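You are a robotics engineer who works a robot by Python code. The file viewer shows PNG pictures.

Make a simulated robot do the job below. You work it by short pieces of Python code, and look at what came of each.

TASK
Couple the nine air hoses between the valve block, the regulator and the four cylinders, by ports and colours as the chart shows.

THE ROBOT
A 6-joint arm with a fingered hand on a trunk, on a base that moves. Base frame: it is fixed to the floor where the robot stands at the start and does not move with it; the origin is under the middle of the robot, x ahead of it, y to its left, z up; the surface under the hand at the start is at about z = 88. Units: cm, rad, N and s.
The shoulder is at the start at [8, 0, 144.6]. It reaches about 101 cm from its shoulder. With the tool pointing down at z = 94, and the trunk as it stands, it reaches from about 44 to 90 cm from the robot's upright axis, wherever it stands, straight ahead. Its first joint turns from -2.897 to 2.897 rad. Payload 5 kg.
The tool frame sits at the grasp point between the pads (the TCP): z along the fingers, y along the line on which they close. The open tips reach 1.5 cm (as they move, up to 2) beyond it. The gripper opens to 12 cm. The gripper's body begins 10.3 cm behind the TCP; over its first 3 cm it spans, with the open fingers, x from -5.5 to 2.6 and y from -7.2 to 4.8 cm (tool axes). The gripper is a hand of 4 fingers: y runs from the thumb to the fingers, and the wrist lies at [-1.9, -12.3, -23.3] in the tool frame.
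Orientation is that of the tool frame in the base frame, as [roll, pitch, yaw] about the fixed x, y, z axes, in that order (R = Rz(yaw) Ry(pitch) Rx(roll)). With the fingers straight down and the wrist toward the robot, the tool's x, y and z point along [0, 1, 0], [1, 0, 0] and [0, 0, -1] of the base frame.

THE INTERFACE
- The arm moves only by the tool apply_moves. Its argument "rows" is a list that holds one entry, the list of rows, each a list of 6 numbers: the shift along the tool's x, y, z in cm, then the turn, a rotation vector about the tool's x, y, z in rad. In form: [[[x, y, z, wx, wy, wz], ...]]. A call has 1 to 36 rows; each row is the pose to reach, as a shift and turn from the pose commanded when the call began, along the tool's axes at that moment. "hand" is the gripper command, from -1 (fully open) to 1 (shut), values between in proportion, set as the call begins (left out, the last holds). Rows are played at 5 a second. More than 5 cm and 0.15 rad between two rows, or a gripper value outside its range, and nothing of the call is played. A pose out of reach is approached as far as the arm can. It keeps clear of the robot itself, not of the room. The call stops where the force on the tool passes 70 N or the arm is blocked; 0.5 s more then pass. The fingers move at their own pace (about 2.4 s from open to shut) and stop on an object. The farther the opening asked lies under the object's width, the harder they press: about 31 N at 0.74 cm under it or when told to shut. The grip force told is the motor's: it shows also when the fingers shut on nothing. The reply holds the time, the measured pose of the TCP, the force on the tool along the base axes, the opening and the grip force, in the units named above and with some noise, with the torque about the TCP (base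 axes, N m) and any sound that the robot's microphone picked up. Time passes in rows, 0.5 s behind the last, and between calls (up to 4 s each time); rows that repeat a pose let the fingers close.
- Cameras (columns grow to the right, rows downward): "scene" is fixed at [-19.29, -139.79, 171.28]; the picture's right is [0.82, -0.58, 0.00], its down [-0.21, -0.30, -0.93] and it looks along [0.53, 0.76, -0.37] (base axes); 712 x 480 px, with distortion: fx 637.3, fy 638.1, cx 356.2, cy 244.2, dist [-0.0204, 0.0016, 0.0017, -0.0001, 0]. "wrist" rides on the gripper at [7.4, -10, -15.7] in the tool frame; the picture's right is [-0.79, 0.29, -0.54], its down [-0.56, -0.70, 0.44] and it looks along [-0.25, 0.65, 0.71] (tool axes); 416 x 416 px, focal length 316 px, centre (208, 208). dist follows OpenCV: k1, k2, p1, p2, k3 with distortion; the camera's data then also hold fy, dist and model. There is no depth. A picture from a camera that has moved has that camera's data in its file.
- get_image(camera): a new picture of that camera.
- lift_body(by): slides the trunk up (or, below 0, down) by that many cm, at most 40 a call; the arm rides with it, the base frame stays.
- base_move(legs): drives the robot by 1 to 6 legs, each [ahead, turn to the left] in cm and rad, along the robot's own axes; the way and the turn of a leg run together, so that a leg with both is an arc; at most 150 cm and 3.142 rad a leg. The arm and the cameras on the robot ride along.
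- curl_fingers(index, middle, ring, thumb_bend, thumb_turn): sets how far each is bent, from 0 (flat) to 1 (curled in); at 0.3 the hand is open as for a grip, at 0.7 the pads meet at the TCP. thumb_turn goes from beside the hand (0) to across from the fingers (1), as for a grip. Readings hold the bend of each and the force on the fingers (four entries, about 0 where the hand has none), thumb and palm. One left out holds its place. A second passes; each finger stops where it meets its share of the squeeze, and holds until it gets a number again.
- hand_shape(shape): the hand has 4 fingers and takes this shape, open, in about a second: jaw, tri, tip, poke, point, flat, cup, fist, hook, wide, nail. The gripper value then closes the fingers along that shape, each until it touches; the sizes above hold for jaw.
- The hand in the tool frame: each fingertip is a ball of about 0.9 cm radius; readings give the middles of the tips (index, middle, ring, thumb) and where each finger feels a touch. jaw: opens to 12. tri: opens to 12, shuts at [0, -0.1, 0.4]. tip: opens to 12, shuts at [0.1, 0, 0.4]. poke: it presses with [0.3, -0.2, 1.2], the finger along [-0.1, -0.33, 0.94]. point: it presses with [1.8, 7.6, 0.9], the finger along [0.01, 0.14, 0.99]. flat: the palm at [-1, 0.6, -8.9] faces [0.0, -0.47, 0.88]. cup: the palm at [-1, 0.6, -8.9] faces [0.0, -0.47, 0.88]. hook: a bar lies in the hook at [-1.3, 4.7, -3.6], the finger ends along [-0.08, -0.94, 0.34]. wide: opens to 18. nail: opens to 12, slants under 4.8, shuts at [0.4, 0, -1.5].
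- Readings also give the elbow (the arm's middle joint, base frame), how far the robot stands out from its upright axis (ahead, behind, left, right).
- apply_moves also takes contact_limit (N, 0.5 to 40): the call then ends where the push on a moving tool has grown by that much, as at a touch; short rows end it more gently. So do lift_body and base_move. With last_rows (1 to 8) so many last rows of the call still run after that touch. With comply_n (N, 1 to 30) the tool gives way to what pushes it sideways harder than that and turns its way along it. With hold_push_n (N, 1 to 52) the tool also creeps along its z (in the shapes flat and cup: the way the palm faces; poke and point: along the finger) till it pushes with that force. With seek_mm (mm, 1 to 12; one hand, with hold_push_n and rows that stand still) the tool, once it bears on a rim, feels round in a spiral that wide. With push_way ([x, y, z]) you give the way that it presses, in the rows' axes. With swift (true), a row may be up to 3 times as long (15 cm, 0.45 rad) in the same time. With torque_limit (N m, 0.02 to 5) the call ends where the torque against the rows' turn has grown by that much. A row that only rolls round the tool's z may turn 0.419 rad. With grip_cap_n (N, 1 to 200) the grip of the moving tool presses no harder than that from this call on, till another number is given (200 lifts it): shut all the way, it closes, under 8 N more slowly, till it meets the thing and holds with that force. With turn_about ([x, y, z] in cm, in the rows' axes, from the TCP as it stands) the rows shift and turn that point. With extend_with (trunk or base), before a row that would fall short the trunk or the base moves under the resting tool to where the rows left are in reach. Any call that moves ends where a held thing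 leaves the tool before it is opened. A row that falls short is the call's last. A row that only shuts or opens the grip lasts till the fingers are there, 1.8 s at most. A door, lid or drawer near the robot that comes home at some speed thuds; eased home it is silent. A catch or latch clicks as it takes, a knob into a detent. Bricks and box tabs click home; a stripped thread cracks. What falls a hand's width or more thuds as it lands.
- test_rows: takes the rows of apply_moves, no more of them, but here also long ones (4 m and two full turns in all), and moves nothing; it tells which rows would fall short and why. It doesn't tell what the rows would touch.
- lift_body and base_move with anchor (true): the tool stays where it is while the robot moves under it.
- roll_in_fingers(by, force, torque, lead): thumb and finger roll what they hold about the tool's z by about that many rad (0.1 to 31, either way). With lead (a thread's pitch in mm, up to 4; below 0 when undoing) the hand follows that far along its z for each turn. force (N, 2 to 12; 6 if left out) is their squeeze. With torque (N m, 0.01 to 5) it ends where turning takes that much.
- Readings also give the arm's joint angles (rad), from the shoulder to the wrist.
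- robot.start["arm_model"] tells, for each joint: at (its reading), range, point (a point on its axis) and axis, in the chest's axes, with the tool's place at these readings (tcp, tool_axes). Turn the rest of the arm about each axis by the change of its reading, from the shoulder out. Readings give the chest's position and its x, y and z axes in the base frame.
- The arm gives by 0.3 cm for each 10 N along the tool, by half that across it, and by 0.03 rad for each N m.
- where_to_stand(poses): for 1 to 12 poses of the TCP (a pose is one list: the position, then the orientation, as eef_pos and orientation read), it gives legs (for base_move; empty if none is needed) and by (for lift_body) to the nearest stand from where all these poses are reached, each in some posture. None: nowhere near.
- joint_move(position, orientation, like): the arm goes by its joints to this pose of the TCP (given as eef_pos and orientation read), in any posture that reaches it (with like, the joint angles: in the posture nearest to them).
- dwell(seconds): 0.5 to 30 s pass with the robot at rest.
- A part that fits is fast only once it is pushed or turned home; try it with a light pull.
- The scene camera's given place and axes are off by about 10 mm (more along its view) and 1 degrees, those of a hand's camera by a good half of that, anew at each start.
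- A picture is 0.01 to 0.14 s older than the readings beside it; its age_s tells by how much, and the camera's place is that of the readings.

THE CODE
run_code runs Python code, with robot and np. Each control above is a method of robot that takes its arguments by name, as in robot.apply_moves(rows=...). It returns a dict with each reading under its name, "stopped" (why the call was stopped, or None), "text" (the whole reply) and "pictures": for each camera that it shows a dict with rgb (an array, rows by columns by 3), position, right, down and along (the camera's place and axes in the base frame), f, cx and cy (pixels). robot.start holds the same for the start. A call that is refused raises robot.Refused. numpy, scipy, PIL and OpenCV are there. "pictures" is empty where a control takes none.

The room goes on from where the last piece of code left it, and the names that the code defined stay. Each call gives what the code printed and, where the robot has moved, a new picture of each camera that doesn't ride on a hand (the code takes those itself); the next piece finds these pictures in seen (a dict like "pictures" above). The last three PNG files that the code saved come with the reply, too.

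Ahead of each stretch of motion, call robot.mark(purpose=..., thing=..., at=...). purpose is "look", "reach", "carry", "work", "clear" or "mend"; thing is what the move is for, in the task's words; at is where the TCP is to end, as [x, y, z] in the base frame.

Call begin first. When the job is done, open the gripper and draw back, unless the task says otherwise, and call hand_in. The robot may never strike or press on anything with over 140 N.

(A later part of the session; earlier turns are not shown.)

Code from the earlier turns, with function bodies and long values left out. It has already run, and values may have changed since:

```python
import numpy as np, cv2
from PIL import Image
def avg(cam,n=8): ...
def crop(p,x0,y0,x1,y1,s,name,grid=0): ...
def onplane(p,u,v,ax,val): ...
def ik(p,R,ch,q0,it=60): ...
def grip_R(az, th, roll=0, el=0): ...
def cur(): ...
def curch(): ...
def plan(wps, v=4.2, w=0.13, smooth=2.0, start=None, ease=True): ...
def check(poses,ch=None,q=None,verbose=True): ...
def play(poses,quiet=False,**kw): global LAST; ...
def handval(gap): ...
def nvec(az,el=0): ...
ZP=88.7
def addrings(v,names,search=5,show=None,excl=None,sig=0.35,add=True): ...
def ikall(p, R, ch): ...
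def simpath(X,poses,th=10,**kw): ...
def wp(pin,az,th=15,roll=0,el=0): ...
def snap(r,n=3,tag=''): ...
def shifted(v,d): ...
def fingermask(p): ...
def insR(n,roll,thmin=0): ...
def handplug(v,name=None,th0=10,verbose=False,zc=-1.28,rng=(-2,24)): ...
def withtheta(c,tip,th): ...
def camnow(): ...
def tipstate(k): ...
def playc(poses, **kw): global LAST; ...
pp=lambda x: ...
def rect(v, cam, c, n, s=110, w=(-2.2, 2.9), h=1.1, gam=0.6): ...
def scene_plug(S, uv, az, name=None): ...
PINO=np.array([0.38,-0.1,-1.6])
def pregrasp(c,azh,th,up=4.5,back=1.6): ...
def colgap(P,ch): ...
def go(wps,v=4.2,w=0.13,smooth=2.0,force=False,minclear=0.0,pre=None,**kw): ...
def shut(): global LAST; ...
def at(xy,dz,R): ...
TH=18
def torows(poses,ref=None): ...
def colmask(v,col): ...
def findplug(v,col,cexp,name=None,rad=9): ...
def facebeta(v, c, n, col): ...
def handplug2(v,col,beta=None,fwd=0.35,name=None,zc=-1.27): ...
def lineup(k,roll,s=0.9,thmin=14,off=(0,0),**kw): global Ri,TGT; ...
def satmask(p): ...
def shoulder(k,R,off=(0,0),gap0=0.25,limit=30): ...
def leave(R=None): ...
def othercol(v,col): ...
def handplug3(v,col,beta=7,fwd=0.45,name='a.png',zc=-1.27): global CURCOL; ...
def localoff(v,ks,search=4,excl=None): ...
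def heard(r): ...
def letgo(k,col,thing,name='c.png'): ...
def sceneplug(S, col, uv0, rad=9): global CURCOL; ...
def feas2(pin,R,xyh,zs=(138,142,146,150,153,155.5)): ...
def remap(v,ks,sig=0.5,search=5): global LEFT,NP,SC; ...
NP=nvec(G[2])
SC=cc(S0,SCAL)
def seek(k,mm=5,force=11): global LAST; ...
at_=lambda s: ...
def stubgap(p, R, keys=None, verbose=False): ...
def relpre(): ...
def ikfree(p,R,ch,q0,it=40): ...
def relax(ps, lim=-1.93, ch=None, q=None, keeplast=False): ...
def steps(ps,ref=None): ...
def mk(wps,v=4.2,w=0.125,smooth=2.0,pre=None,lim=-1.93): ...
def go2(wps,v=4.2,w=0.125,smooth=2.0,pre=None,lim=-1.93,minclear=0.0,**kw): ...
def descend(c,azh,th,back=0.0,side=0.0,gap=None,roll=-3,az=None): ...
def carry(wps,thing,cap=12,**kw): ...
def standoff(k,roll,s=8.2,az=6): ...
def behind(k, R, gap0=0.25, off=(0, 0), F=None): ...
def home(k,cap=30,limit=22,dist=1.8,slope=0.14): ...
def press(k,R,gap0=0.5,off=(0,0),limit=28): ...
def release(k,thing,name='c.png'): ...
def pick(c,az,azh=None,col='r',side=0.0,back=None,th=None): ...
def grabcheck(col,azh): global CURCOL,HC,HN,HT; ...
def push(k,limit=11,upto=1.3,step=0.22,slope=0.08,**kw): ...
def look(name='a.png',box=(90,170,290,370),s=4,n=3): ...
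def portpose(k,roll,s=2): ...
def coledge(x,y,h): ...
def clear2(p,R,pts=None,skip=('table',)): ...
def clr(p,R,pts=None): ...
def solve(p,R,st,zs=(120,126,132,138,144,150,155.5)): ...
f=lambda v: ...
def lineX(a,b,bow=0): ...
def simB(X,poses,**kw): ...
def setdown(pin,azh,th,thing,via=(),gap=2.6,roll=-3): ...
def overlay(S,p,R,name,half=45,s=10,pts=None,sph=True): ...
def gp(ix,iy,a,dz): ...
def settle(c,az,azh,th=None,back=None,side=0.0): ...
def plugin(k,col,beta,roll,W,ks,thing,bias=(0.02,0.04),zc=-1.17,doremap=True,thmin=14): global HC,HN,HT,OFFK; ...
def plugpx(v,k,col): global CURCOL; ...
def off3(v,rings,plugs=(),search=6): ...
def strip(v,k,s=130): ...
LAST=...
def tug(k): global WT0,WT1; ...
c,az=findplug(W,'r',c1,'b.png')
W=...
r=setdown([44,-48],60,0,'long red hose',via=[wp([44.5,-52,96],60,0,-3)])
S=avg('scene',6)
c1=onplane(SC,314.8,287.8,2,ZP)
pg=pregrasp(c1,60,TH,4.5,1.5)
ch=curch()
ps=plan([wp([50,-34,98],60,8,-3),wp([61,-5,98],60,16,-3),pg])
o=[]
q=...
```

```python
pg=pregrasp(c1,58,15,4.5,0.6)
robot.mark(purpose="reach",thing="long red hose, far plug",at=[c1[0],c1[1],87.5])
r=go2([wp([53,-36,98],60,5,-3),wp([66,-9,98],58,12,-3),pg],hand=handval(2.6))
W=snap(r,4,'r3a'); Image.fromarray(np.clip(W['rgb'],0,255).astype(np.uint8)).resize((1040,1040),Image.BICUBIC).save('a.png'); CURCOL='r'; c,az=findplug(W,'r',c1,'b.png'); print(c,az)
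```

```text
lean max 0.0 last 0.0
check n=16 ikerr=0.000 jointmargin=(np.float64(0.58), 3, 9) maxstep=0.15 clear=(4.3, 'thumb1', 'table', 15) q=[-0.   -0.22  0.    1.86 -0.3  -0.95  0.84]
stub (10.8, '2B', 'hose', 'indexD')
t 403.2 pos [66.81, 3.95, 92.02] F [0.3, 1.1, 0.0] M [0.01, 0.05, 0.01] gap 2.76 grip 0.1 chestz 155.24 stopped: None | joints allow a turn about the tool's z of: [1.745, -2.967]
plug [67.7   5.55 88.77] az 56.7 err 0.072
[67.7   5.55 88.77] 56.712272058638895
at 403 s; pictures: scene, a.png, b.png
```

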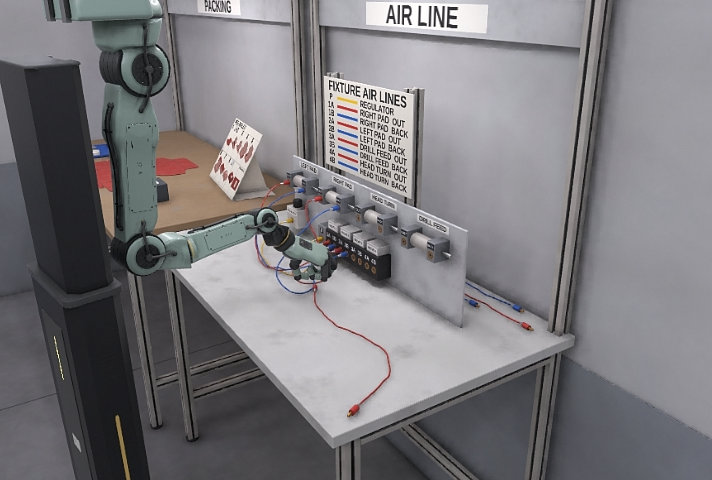

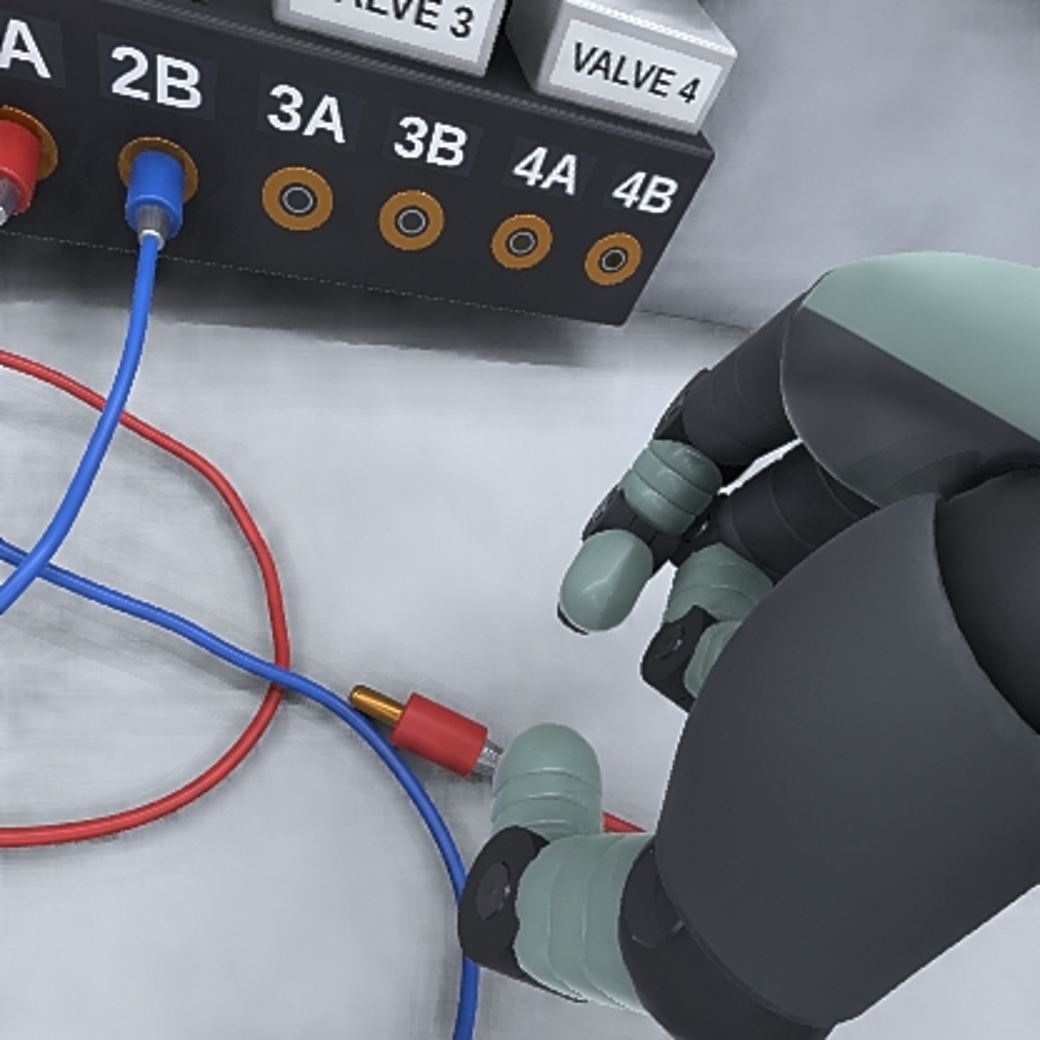

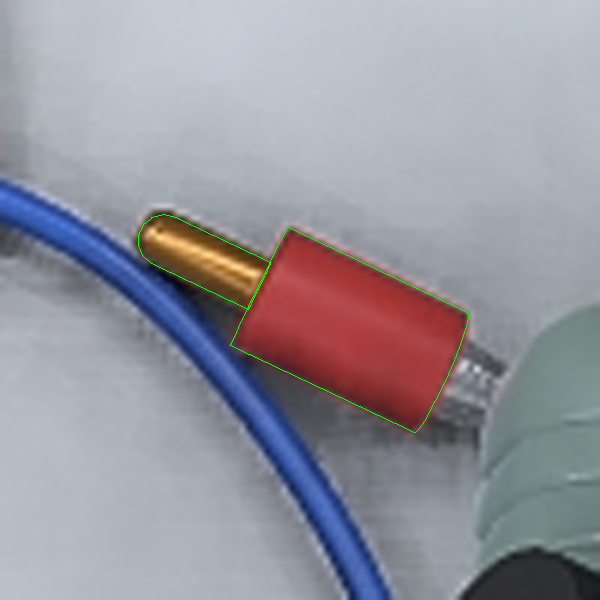

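```python
def gp(side,a,dz,back=0.6,th=TH):
    R=grip_R(a,th,-3); pin=np.array([c[0],c[1],88.98+dz])-back*nvec(np.radians(az))+side*nvec(np.radians(az+90)); return (pin-R@PINO,R)
st=camnow(); ps=plan([gp(-0.6,az,1.6)],v=1.6,w=0.1,start=st,ease=False)+[gp(-0.65,az,0.9),gp(-0.8,az,0.55),gp(-1.6,az-2,0.5),gp(-2.5,az-5,0.45),gp(-3.2,az-7,0.35),gp(-3.5,az-8,0.3)]
check(ps); t=robot.test_rows(rows=[torows(ps,st)])['text']; print(t[:200])
if 'every row' in t:
    r=playc(ps,contact_limit=4)
    W=look('a.png',(90,130,330,370),3); CURCOL='r'; c2,az2=findplug(W,'r',c+2.7*nvec(np.radians(az-90)),'b.png'); tp,tR=camnow(); print('in tool',tR.T@(c2-tp),az2)
```

```text
check n=9 ikerr=0.000 jointmargin=(np.float64(0.75), 3, 0) maxstep=0.08 clear=(0.2, 'thumb1', 'table', 8) q=[-0.02 -0.12  0.    1.63 -0.43 -0.87  1.12]
every row is in reach
fingertips at the last pose, as now bent (base frame): [[72.0, 1.5, 89.1], [68.0, 1.3, 92.5], [66.1, -0.2, 92.8], [68.3, 4.4, 89.1]]
t 406.8 pos [70.34, 2.99, 87.7] F [0.2, 0.1, 0.5] M [0.03, 0.05, -0.02] gap 2.76 grip 0.2 chestz 155.24 stopped: None | joints allow a turn about the tool's z of: [2.269, -0.349]
plug [70.3   3.93 88.77] az 44.6 err 0.118
in tool [ 1.04 -0.82 -0.94] 44.62415873051503
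at 407 s; pictures: scene, a.png, b.png
```

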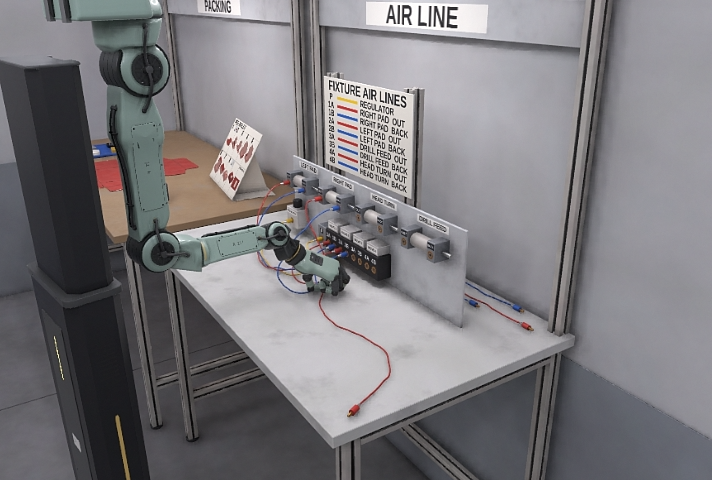

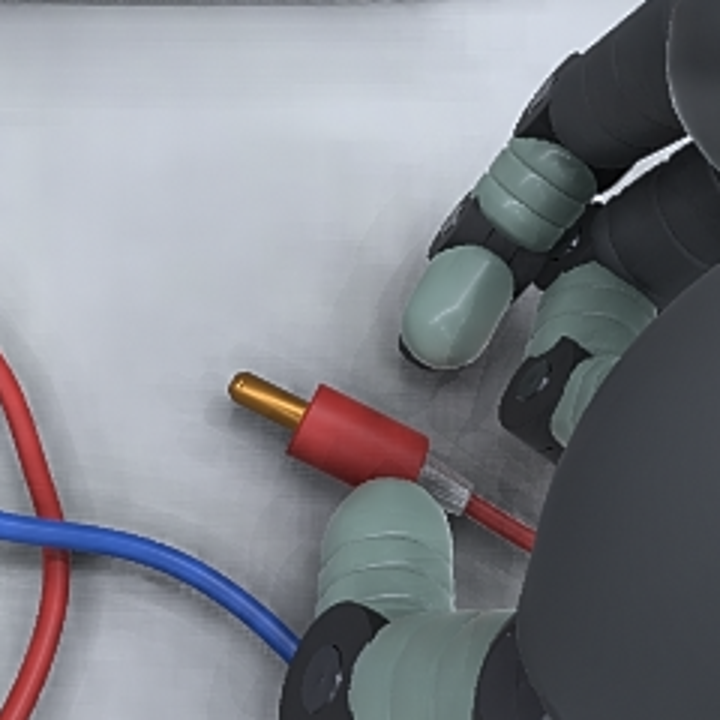

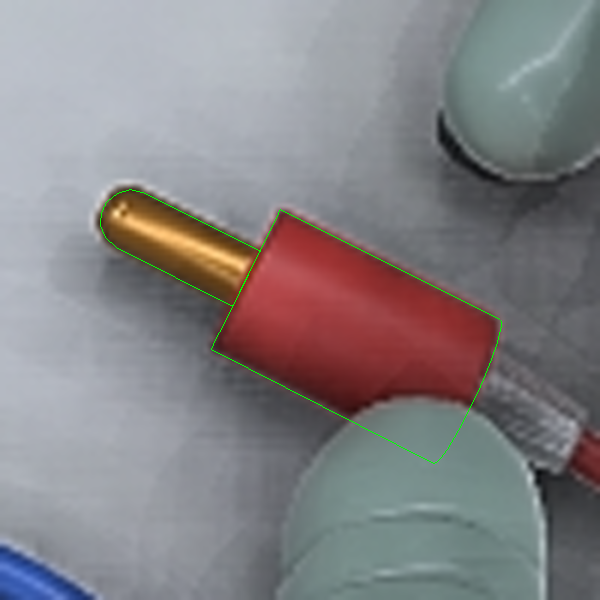

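```python
r=settle(c2,az2,az2+2,side=-0.6)
okg=grabcheck('r',az2); print(okg)
if okg:
    r=carry([standoff('3A',30,az=3)],'red hose to 3A')
    W=snap(r,6,'3A_so'); HC,HN,HT=handplug3(W,'r',6,zc=-1.17); addrings(W,['3A','3B','4A'],show='b.png',add=False)
```

```text
check n=5 ikerr=0.000 jointmargin=(np.float64(0.94), 3, 0) maxstep=0.07 clear=(-0.6, 'thumb1', 'table', 4) q=[-0.04 -0.11  0.    1.6  -0.48 -0.87  1.2 ]
(7.7, 'indexP', 'valve')
t 408.2 pos [70.4, 3.34, 87.47] F [-0.6, -0.4, 0.6] M [0.02, 0.07, 0.04] gap 2.71 grip 0.1 chestz 155.24 stopped: stopped in row 4: the force on the tool changed by as much as was asked; the commanded pose now lies on the row's line, as far along as the tool got | touch: [-, -, -, [-0.25, -2.63, -0.68]] ; joints allow a turn about the tool's z of: [2.269, -0.524] ; stopped in row 4: the force on the tool changed by as much as was asked; the commanded pose now lies on the row's line, as far along as the tool got
t 410.8 pos [70.46, 3.34, 87.49] F [0.9, 0.3, 4.0] M [0.05, 0.05, 0.01] gap 0.76 grip 5.2 chestz 155.24 stopped: None | mean force: [-0.69, 0.19, 4.28] ; touch: [[0.51, 0.43, -1.31], -, -, [0.05, -1.34, -1.19]] ; joints allow a turn about the tool's z of: [2.269, -0.524]
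[[0.54, 1.08, -1.5], [-1.14, -0.26, -6.64], [-3.3, -0.62, -7.56], [0.23, -1.64, -1.7]] [5.2, 0.0, 0.1, 0.1, 7.7, 0.1]
in hand: beta 3 centre [ 0.8  -0.33 -1.04] theta 18.7 yaw -0.3 tip [ 3.13 -0.34 -0.25] err 0.132
plug [70.45  3.82 88.77] az 46.9 err 0.128
table fit in tool [ 0.82 -0.41 -1.15] [ 0.95 -0.01  0.31]
True
lean max 0.0 last 0.0
check n=11 ikerr=0.000 jointmargin=(np.float64(0.46), 5, 10) maxstep=0.10 clear=(0.7, 'thumb1', 'table', 0) q=[-0.05  0.18  0.    1.57 -0.16 -1.55  1.82]
stub (3.8, '2B', 'hose', 'thumb1')
t 413.4 pos [74.93, 8.87, 93.08] F [0.9, -0.7, 0.4] M [-0.02, 0.03, 0.0] gap 0.51 grip 5.4 chestz 155.24 stopped: None | touch: [[0.36, 0.26, -1.1], -, -, [0.23, -0.89, -1.25]] ; joints allow a turn about the tool's z of: [1.571, -4.189]
in hand: beta 6 centre [ 0.78 -0.51 -1.01] theta 17.2 yaw -3.6 tip [ 3.12 -0.66 -0.29] err 0.167
3A [ 89.18 203.14] d [-1.13  2.38] amp [0.82] e 0.142 1.0
3B [124.59 149.76] d [-1.2   2.39] amp [0.81] e 0.14 1.0
4A [160.1   96.16] d [-1.22  2.28] amp [0.77] e 0.133 1.0
at 413 s; pictures: scene, c.png, a.png, b.png
```

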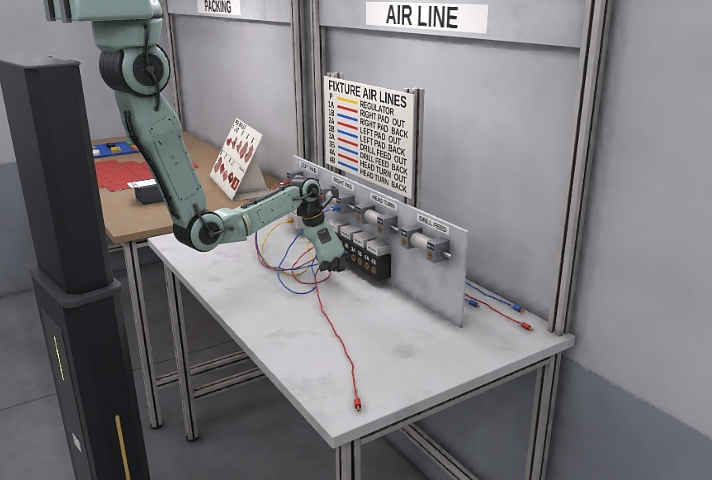

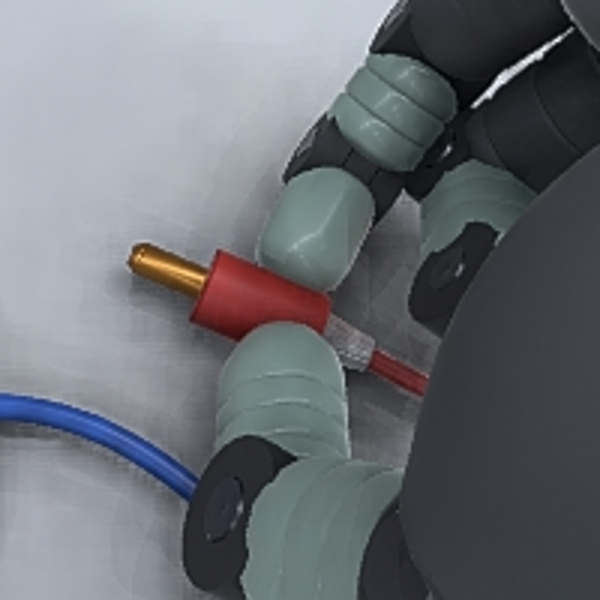

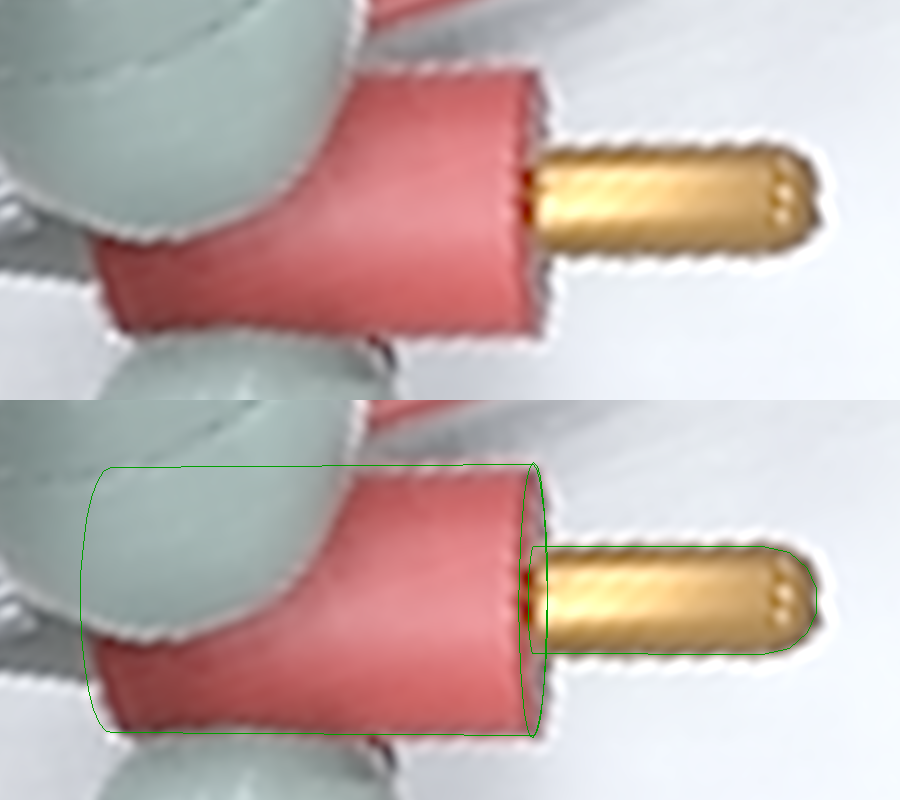

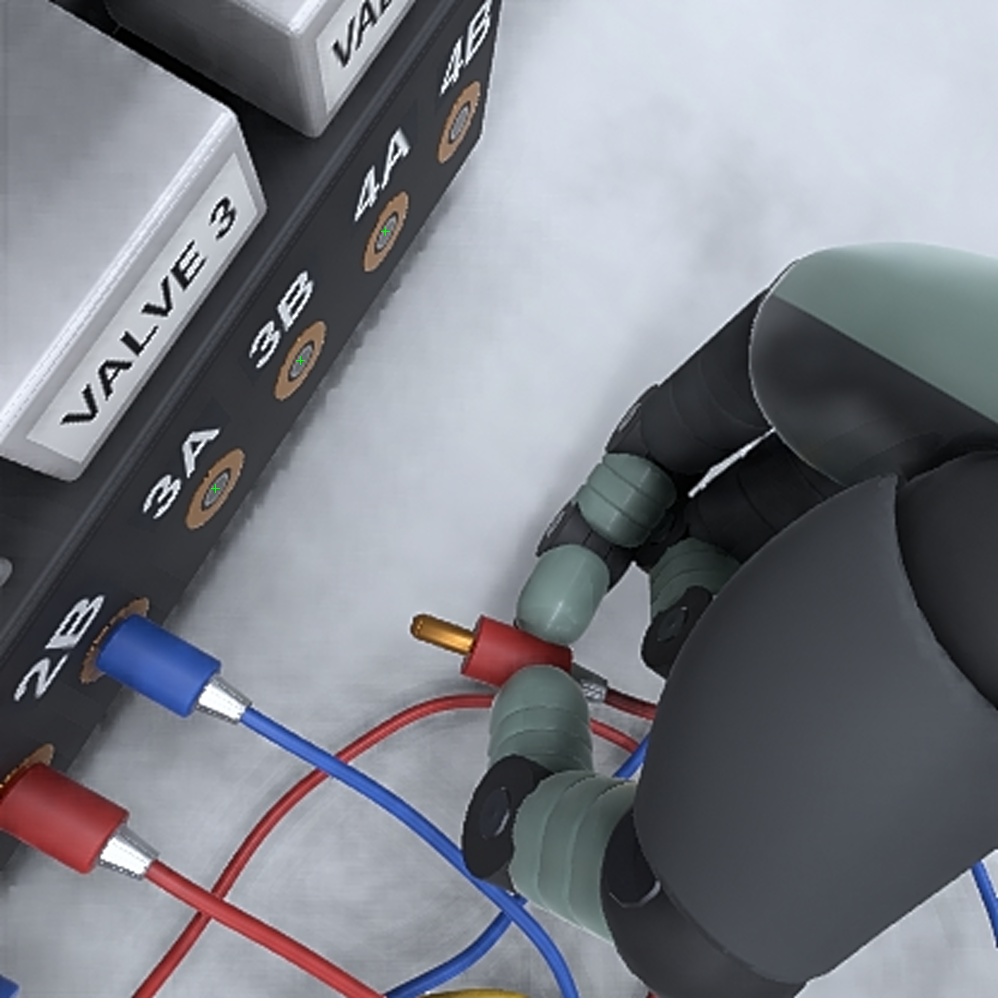

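```python
def tug(k):
    p,R=cur(); F=-np.array(LAST['wrist_force'])@NP; D=(max(F,0)+7)/18
    r=play([(p-s*D*NP,R) for s in(0.35,0.7,1,1)],hand=1.0,grip_cap_n=22); d=tipstate(k); print('pull',round(np.array(r['wrist_force'])@NP,1)); return r
okp=plugin('3A','r',7,33,W,['3A','3B','4A'],'red hose plug into 3A',bias=(-0.03,0.12),doremap=False)
```

```text
in hand: beta 7 centre [ 0.78 -0.51 -1.01] theta 16.3 yaw -4.1 tip [ 3.13 -0.69 -0.33] err 0.168
3A px [-1.12  2.38] amp [0.82] 0.14
3B px [-1.17  2.4 ] amp [0.81] 0.14
local offset (in,left,up) -0.01 0.15 -0.03
check n=5 ikerr=0.000 jointmargin=(np.float64(0.46), 5, 0) maxstep=0.10 clear=(0.4, 'thumb1', 'valve', 4) q=[-0.02  0.37  0.    1.28 -0.13 -1.49  1.97]
t 414.7 pos [79.44, 8.77, 92.19] F [1.7, 0.4, -0.6] M [-0.01, -0.02, 0.01] gap 0.51 grip 5.3 chestz 155.24 stopped: None | touch: [[0.46, 0.28, -1.05], -, -, [0.28, -0.88, -1.32]] ; joints allow a turn about the tool's z of: [1.745, -1.396]
3A tip-port (in, left, up) [-0.76  0.04  0.01] dir [ 1.  0. -0.]
t 416.8 pos [81.03, 8.77, 92.58] F [-2.4, -0.3, -0.3] M [-0.01, -0.04, 0.0] gap 0.51 grip 14.9 chestz 155.24 stopped: None | touch: [[0.31, 0.29, -1.15], -, -, [0.4, -0.83, -1.21]] ; joints allow a turn about the tool's z of: [1.396, -1.571]
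3A tip-port (in, left, up) [0.74 0.14 0.33] dir [ 1. -0.  0.]
[10.9, 0.0, 0.0, 0.0, 10.5, 0.0] [0.51, 1.04, -1.38] [0.19, -1.66, -1.7]
t 418.5 pos [81.89, 8.72, 92.56] F [-15.0, 0.6, 0.7] M [0.0, -0.22, 0.01] gap 0.32 grip 30.3 chestz 155.42 stopped: None | touch: [[0.3, 0.36, -0.96], -, -, [0.43, -0.93, -0.96]] ; joints allow a turn about the tool's z of: [1.222, -1.571] ; heard: snap
3A tip-port (in, left, up) [1.58 0.15 0.38] dir [ 1.  0. -0.]
[28.7, 0.0, 0.1, 0.1, 26.3, 0.0] [0.51, 1.04, -1.38] [0.08, -1.49, -1.72] SNAP
t 419.7 pos [81.72, 8.69, 92.6] F [5.6, 0.0, -0.7] M [-0.04, 0.02, 0.1] gap 0.28 grip 21.8 chestz 155.35 stopped: None | touch: [[0.31, 0.27, -0.97], -, -, [0.49, -0.89, -1.16]] ; joints allow a turn about the tool's z of: [1.396, -1.571]
3A tip-port (in, left, up) [1.41 0.11 0.43] dir [ 1.   -0.    0.01]
pull 5.6
at 420 s; pictures: scene, a.png
```

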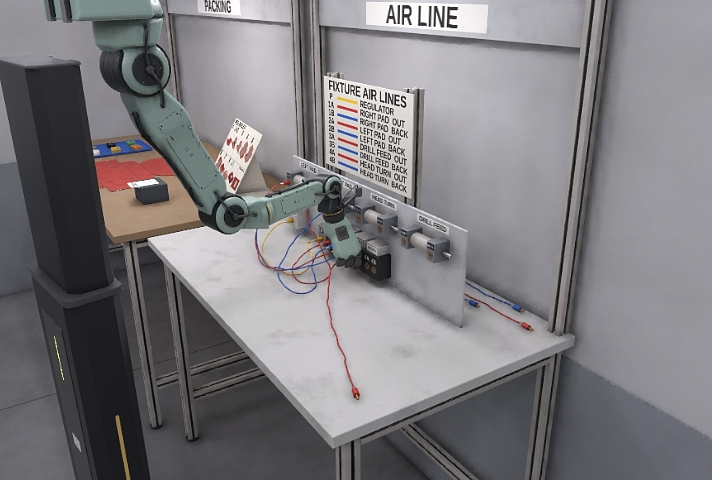

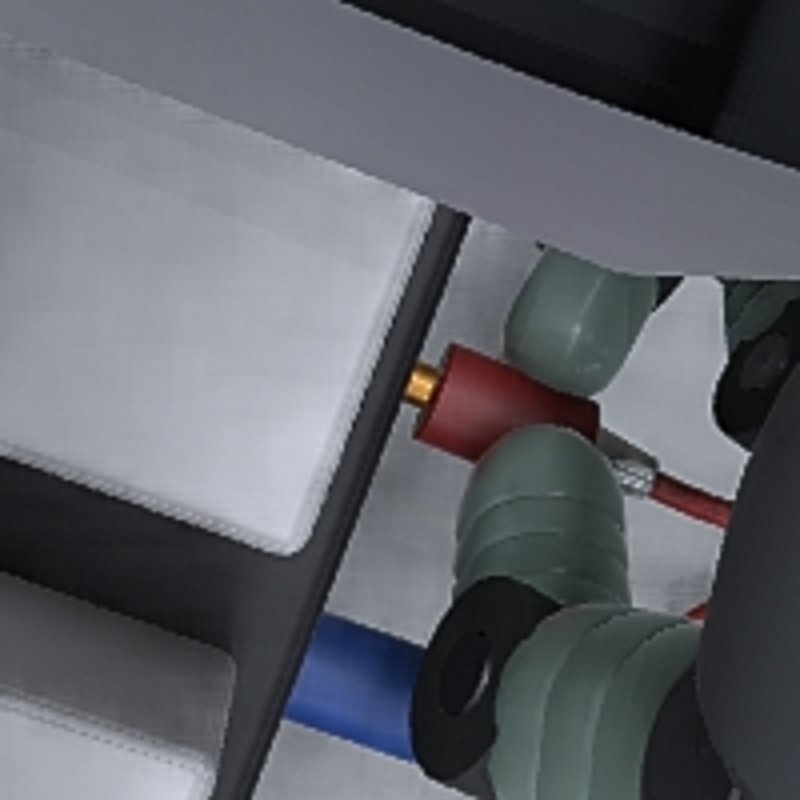

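```python
Wd=release('3A','red hose at 3A',name='a.png')
S=avg('scene',6); c1,az1=sceneplug(S,'r',(356,394))
st=tuple(LAST['robot x, y, heading'])
for a in (az1,az1+6,az1+12): print(a,(lambda f:f[:3] if f else None)(feas2(np.r_[c1[:2],89],grip_R(a,TH,-3),st,zs=(155.4,))))
azh=az1+6; pg=pregrasp(c1,azh,TH,4.5,1.5)
wps=[wp([72,2,100],-12,18,22),wp([56,-25,99],-65,18,5),pg]
robot.mark(purpose="reach",thing="red hose of 3A, other plug",at=[c1[0],c1[1],87.5])
r=go2(wps)
W=snap(r,3,'r3b2'); CURCOL='r'; c,az=findplug(W,'r',c1,'b.png'); print(c,az)
for a in (az,az+4,az+8): print(a,(lambda f:f[:3] if f else None)(feas2(np.r_[c[:2],89],grip_R(a,TH,-3),st,zs=(155.4,))))
```

```text
lean max 0.0 last 0.0
t 421.2 pos [78.77, 7.32, 95.01] F [-0.6, -0.5, 0.1] M [-0.04, -0.03, 0.01] gap 2.74 grip 0.1 chestz 155.31 stopped: None | joints allow a turn about the tool's z of: [1.396, -4.363]
scene plug [ 47.32 -44.05] az -113 cost 3.3
-112.84347750804534 (0.0, 155.4, array([ 0.92,  0.68,  0.  ,  0.45, -0.5 , -1.71,  2.91]))
-106.84347750804534 (0.18, 155.4, array([ 0.9 ,  0.59,  0.  ,  0.63, -0.56, -1.75,  2.8 ]))
-100.84347750804534 (0.26, 155.4, array([ 0.89,  0.52,  0.  ,  0.76, -0.6 , -1.74,  2.69]))
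lean max 0.11 last 0.04
check n=18 ikerr=0.000 jointmargin=(np.float64(0.07), 5, 8) maxstep=0.18 clear=(4.3, 'thumb1', 'table', 17) q=[ 0.85  0.47  0.    0.99 -0.57 -1.93  2.72]
stub (5.1, '3A', 'plug', 'thumb1')
t 425.3 pos [48.21, -41.55, 91.51] F [-0.6, 0.1, -0.5] M [-0.06, -0.03, 0.0] gap 2.67 grip 0.0 chestz 155.31 stopped: None | joints allow a turn about the tool's z of: [0.349, -5.585]
plug [ 47.1  -44.04  88.77] az -114.3 err 0.075
[ 47.1  -44.04  88.77] -114.34245119249749
-114.34245119249749 (-0.03, 155.4, array([ 0.92,  0.7 ,  0.  ,  0.42, -0.49, -1.71,  2.94]))
-110.34245119249749 (0.11, 155.4, array([ 0.91,  0.63,  0.  ,  0.56, -0.53, -1.74,  2.86]))
-106.34245119249749 (0.21, 155.4, array([ 0.9 ,  0.58,  0.  ,  0.66, -0.56, -1.75,  2.78]))
at 425 s; pictures: scene, a.png, b.png
```

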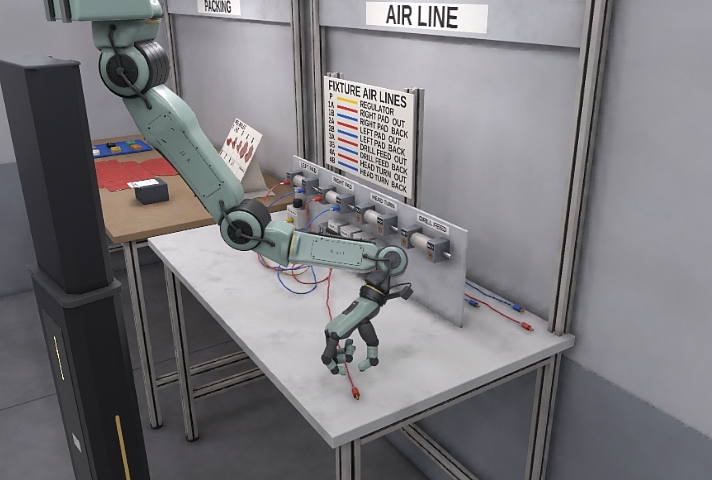

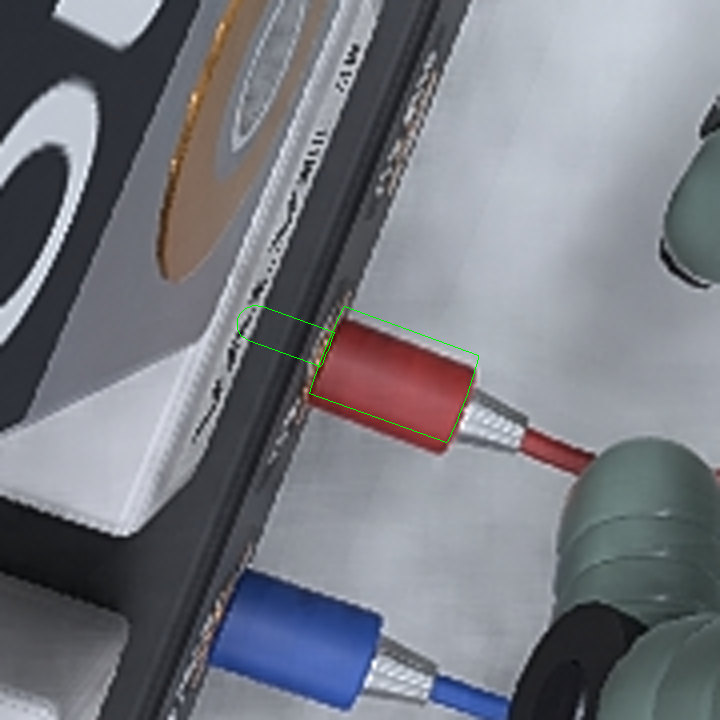

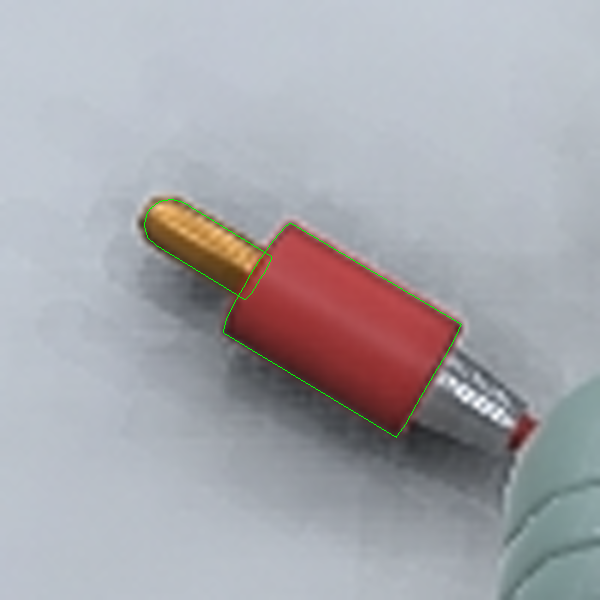

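```python
r=pick(c,az,azh=-106,col='r')
okg=grabcheck('r',-106); print(okg)
if okg:
    p,R=cur(); robot.mark(purpose="carry",thing="red hose to DRILL FEED OUT",at=list(standoff('DFo',15,az=3)[0]))
    r=go2([(p+[0.4,1,3.5],R),wp([55,-32,101],-62,18,3),wp([66,-21,107],-18,17,10),standoff('DFo',15,az=3)],pre=[(p+[0,0,0.6],R)],grip_cap_n=12,hand=1.0,minclear=-1)
    W=snap(r,6,'DFo_so'); HC,HN,HT=handplug3(W,'r',6,zc=-1.17); addrings(W,['DFo','DFb'],show='b.png',add=False,search=7); d=off3(W,['DFo','DFb'])
```

```text
lean max 0.0 last 0.0
check n=10 ikerr=0.000 jointmargin=(np.float64(0.12), 5, 0) maxstep=0.10 clear=(-0.6, 'thumb1', 'table', 9) q=[ 0.89  0.61  0.    0.58 -0.56 -1.71  2.82]
t 428.2 pos [47.47, -43.41, 87.57] F [-1.7, 0.6, 0.6] M [-0.02, -0.02, -0.01] gap 2.78 grip 0.1 chestz 155.31 stopped: stopped in row 8: the force on the tool changed by as much as was asked; the commanded pose now lies on the row's line, as far along as the tool got | touch: [-, -, -, [-0.31, -2.61, -0.64]] ; joints allow a turn about the tool's z of: [0.175, -5.585] ; stopped in row 8: the force on the tool changed by as much as was asked; the commanded pose now lies on the row's line, as far along as the tool got
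tips [ 45.16 -43.05  89.06] [ 49.77 -44.17  89.06] want [ 47.3  -43.6   88.98]
t 431.1 pos [47.61, -43.52, 87.45] F [-1.2, 0.3, 5.1] M [0.01, -0.03, -0.02] gap 0.7 grip 5.4 chestz 155.36 stopped: None | mean force: [-0.07, 0.11, 3.99] ; touch: [[0.56, 0.37, -1.29], -, -, [0.02, -1.23, -1.35]] ; joints allow a turn about the tool's z of: [0.175, -5.585]
[[0.62, 1.07, -1.43], [-1.04, -0.28, -6.7], [-3.37, -0.64, -7.58], [0.31, -1.66, -1.75]] [5.7, 0.1, 0.0, 0.0, 7.0, 0.1]
in hand: beta 3 centre [ 0.79 -0.31 -1.07] theta 18.1 yaw 0.8 tip [ 3.13 -0.27 -0.31] err 0.117
plug [ 47.55 -44.14  88.77] az -106.7 err 0.119
table fit in tool [ 0.77 -0.29 -1.05] [0.95 0.02 0.31]
True
lean max 0.03 last 0.0
check n=19 ikerr=0.000 jointmargin=(np.float64(0.07), 5, 4) maxstep=0.22 clear=(0.6, 'thumb1', 'table', 0) q=[ 0.38  0.25  0.    1.87 -0.3  -1.76  1.26]
stub (26.1, '3A', 'plug', 'thumb1')
t 435.3 pos [73.77, -16.83, 106.75] F [-0.1, 0.0, -0.5] M [0.0, 0.0, -0.03] gap 0.46 grip 12.2 chestz 155.36 stopped: None | touch: [[0.53, 0.38, -1.32], -, -, [0.2, -0.93, -1.35]] ; joints allow a turn about the tool's z of: [0.349, -3.142]
in hand: beta 6 centre [ 0.81 -0.44 -1.02] theta 15.8 yaw -1.4 tip [ 3.18 -0.5  -0.36] err 0.191
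DFo [ 89.   207.04] d [ 2.58 -0.45] amp [0.76] e 0.069 1.0
DFb [185.6   83.12] d [ 2.38 -0.29] amp [0.59] e 0.059 1.0
3d offset (in,left,up) -0.13 -0.08 0.06 res [ 0.4  0.3 -0.6 -0.4 -0.4 -0.2  0.2]
at 435 s; pictures: scene, c.png, a.png, b.png
```

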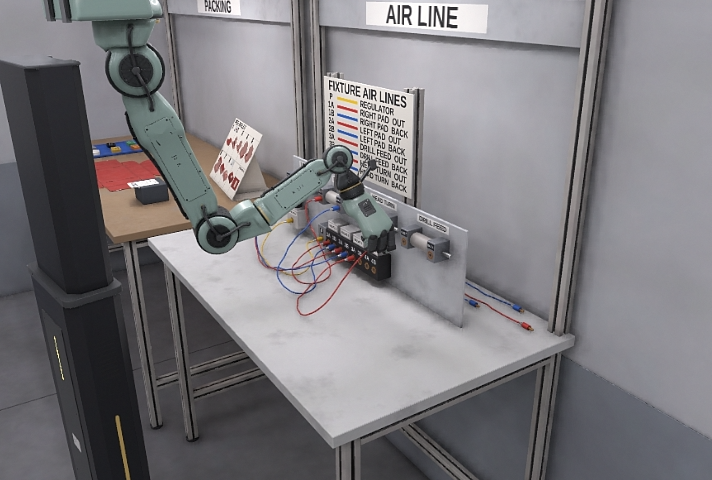

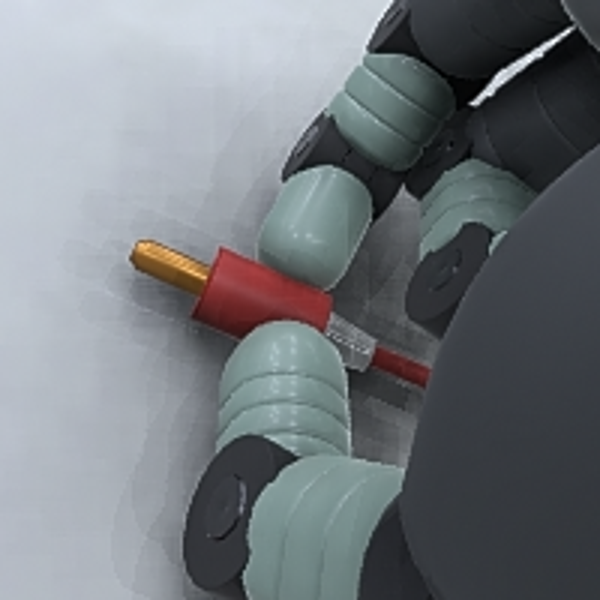

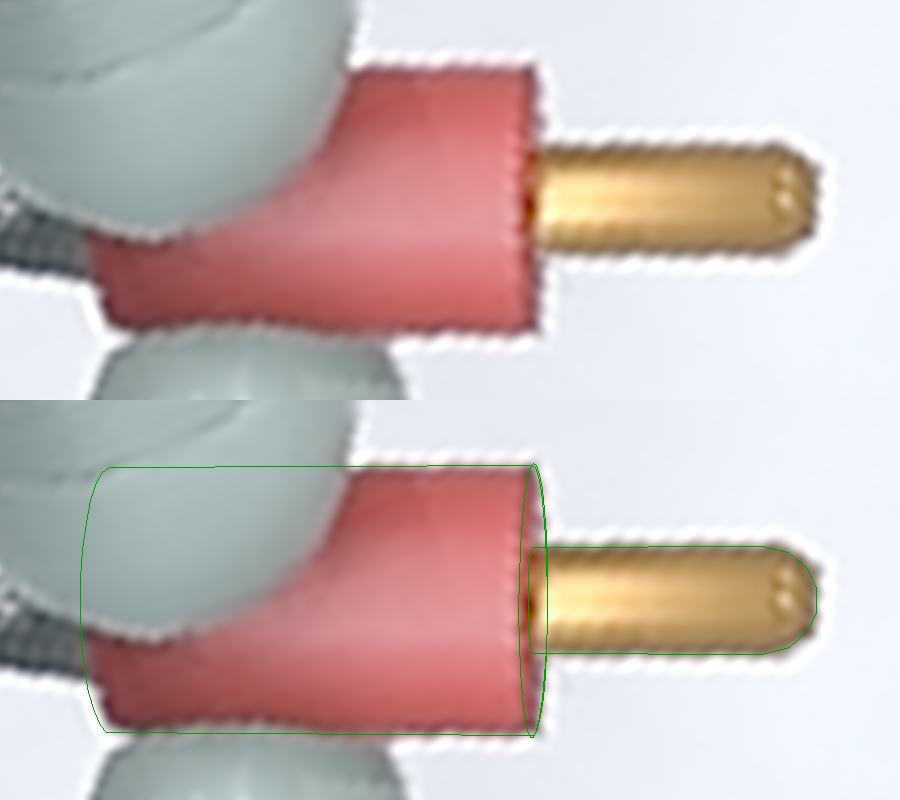

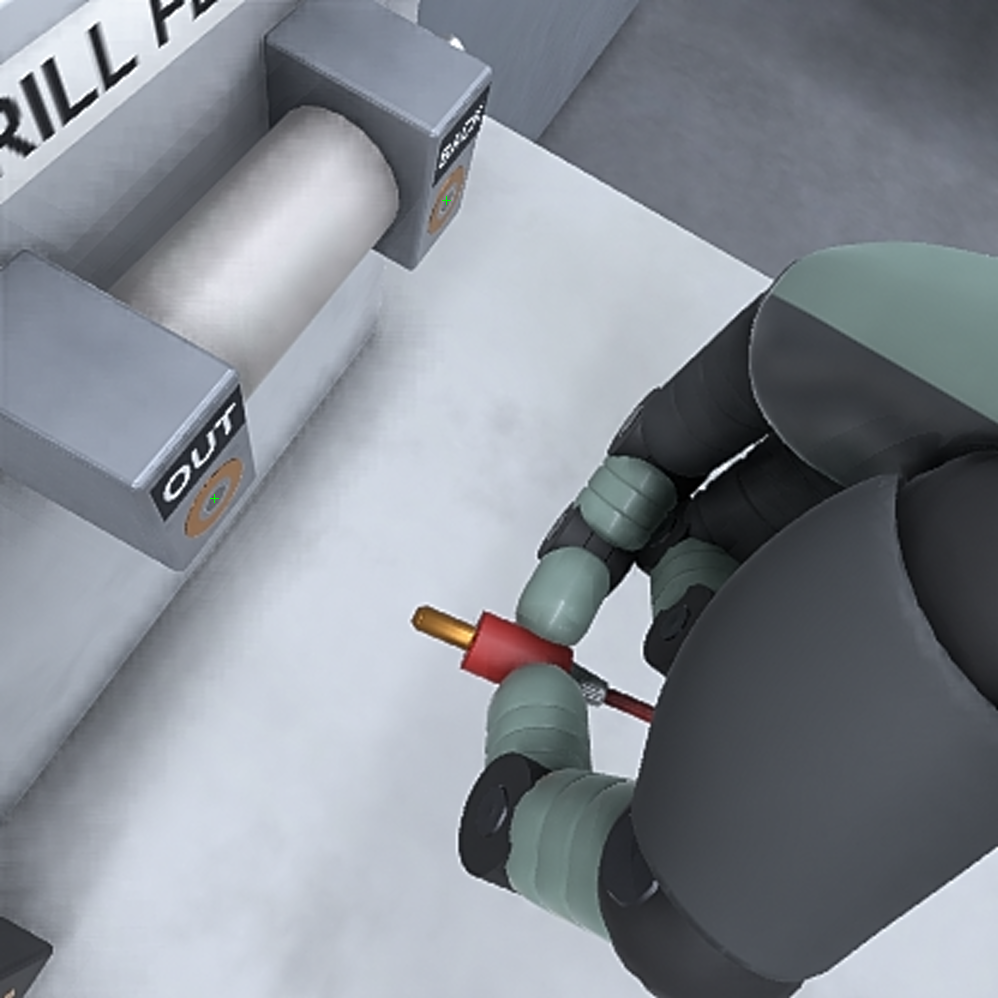

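```python
okp=plugin('DFo','r',4,16,W,['DFo','DFb'],'red hose plug into DRILL FEED OUT',bias=(0.04,0.14),doremap=False)
```

```text
in hand: beta 4 centre [ 0.81 -0.43 -1.02] theta 17.6 yaw -0.5 tip [ 3.16 -0.45 -0.27] err 0.189
DFo px [ 2.58 -0.45] amp [0.76] 0.07
DFb px [ 2.38 -0.29] amp [0.59] 0.06
local offset (in,left,up) -0.12 -0.09 0.04
check n=4 ikerr=0.000 jointmargin=(np.float64(0.27), 5, 0) maxstep=0.09 clear=(1.1, 'indexD', 'barrel', 3) q=[ 0.34  0.39  0.    1.62 -0.33 -1.68  1.44]
t 436.4 pos [78.37, -16.94, 105.87] F [-0.7, -0.6, -1.2] M [0.02, 0.0, -0.01] gap 0.44 grip 13.1 chestz 155.36 stopped: None | touch: [[0.48, 0.35, -1.18], -, -, [0.27, -0.92, -1.39]] ; joints allow a turn about the tool's z of: [0.524, -3.665]
DFo tip-port (in, left, up) [-1.02  0.11  0.18] dir [ 1.    0.   -0.01]
t 438.7 pos [80.2, -17.09, 106.13] F [-8.9, 0.7, 0.8] M [0.01, -0.11, -0.04] gap 0.45 grip 14.7 chestz 155.49 stopped: None | touch: [[0.38, 0.31, -1.17], -, -, [0.29, -0.9, -1.33]] ; joints allow a turn about the tool's z of: [0.698, -4.014]
DFo tip-port (in, left, up) [ 0.97 -0.16  0.23] dir [1. 0. 0.]
[13.4, 0.1, 0.0, 0.0, 14.6, 0.0] [0.52, 0.98, -1.38] [0.17, -1.6, -1.69]
t 440.5 pos [81.07, -17.07, 106.2] F [-22.9, 3.3, -1.9] M [-0.04, -0.29, -0.16] gap 0.36 grip 30.4 chestz 155.18 stopped: None | touch: [[0.34, 0.38, -1.04], -, -, [0.07, -0.86, -1.22]] ; joints allow a turn about the tool's z of: [0.698, -4.189] ; heard: snap
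DFo tip-port (in, left, up) [ 1.72 -0.03  0.46] dir [ 1. -0.  0.]
[28.6, 0.0, 0.1, 0.0, 28.6, 0.0] [0.52, 0.98, -1.38] [-0.06, -1.47, -1.75] SNAP
t 441.5 pos [80.65, -17.21, 106.2] F [5.8, -0.3, -1.2] M [0.01, 0.09, -0.04] gap 0.33 grip 21.7 chestz 155.3 stopped: None | touch: [[0.71, 0.43, -0.97], -, -, [0.35, -0.92, -1.24]] ; joints allow a turn about the tool's z of: [0.698, -4.014]
DFo tip-port (in, left, up) [ 1.54 -0.03  0.42] dir [1. 0. 0.]
pull 5.8
at 442 s; pictures: scene, a.png
```

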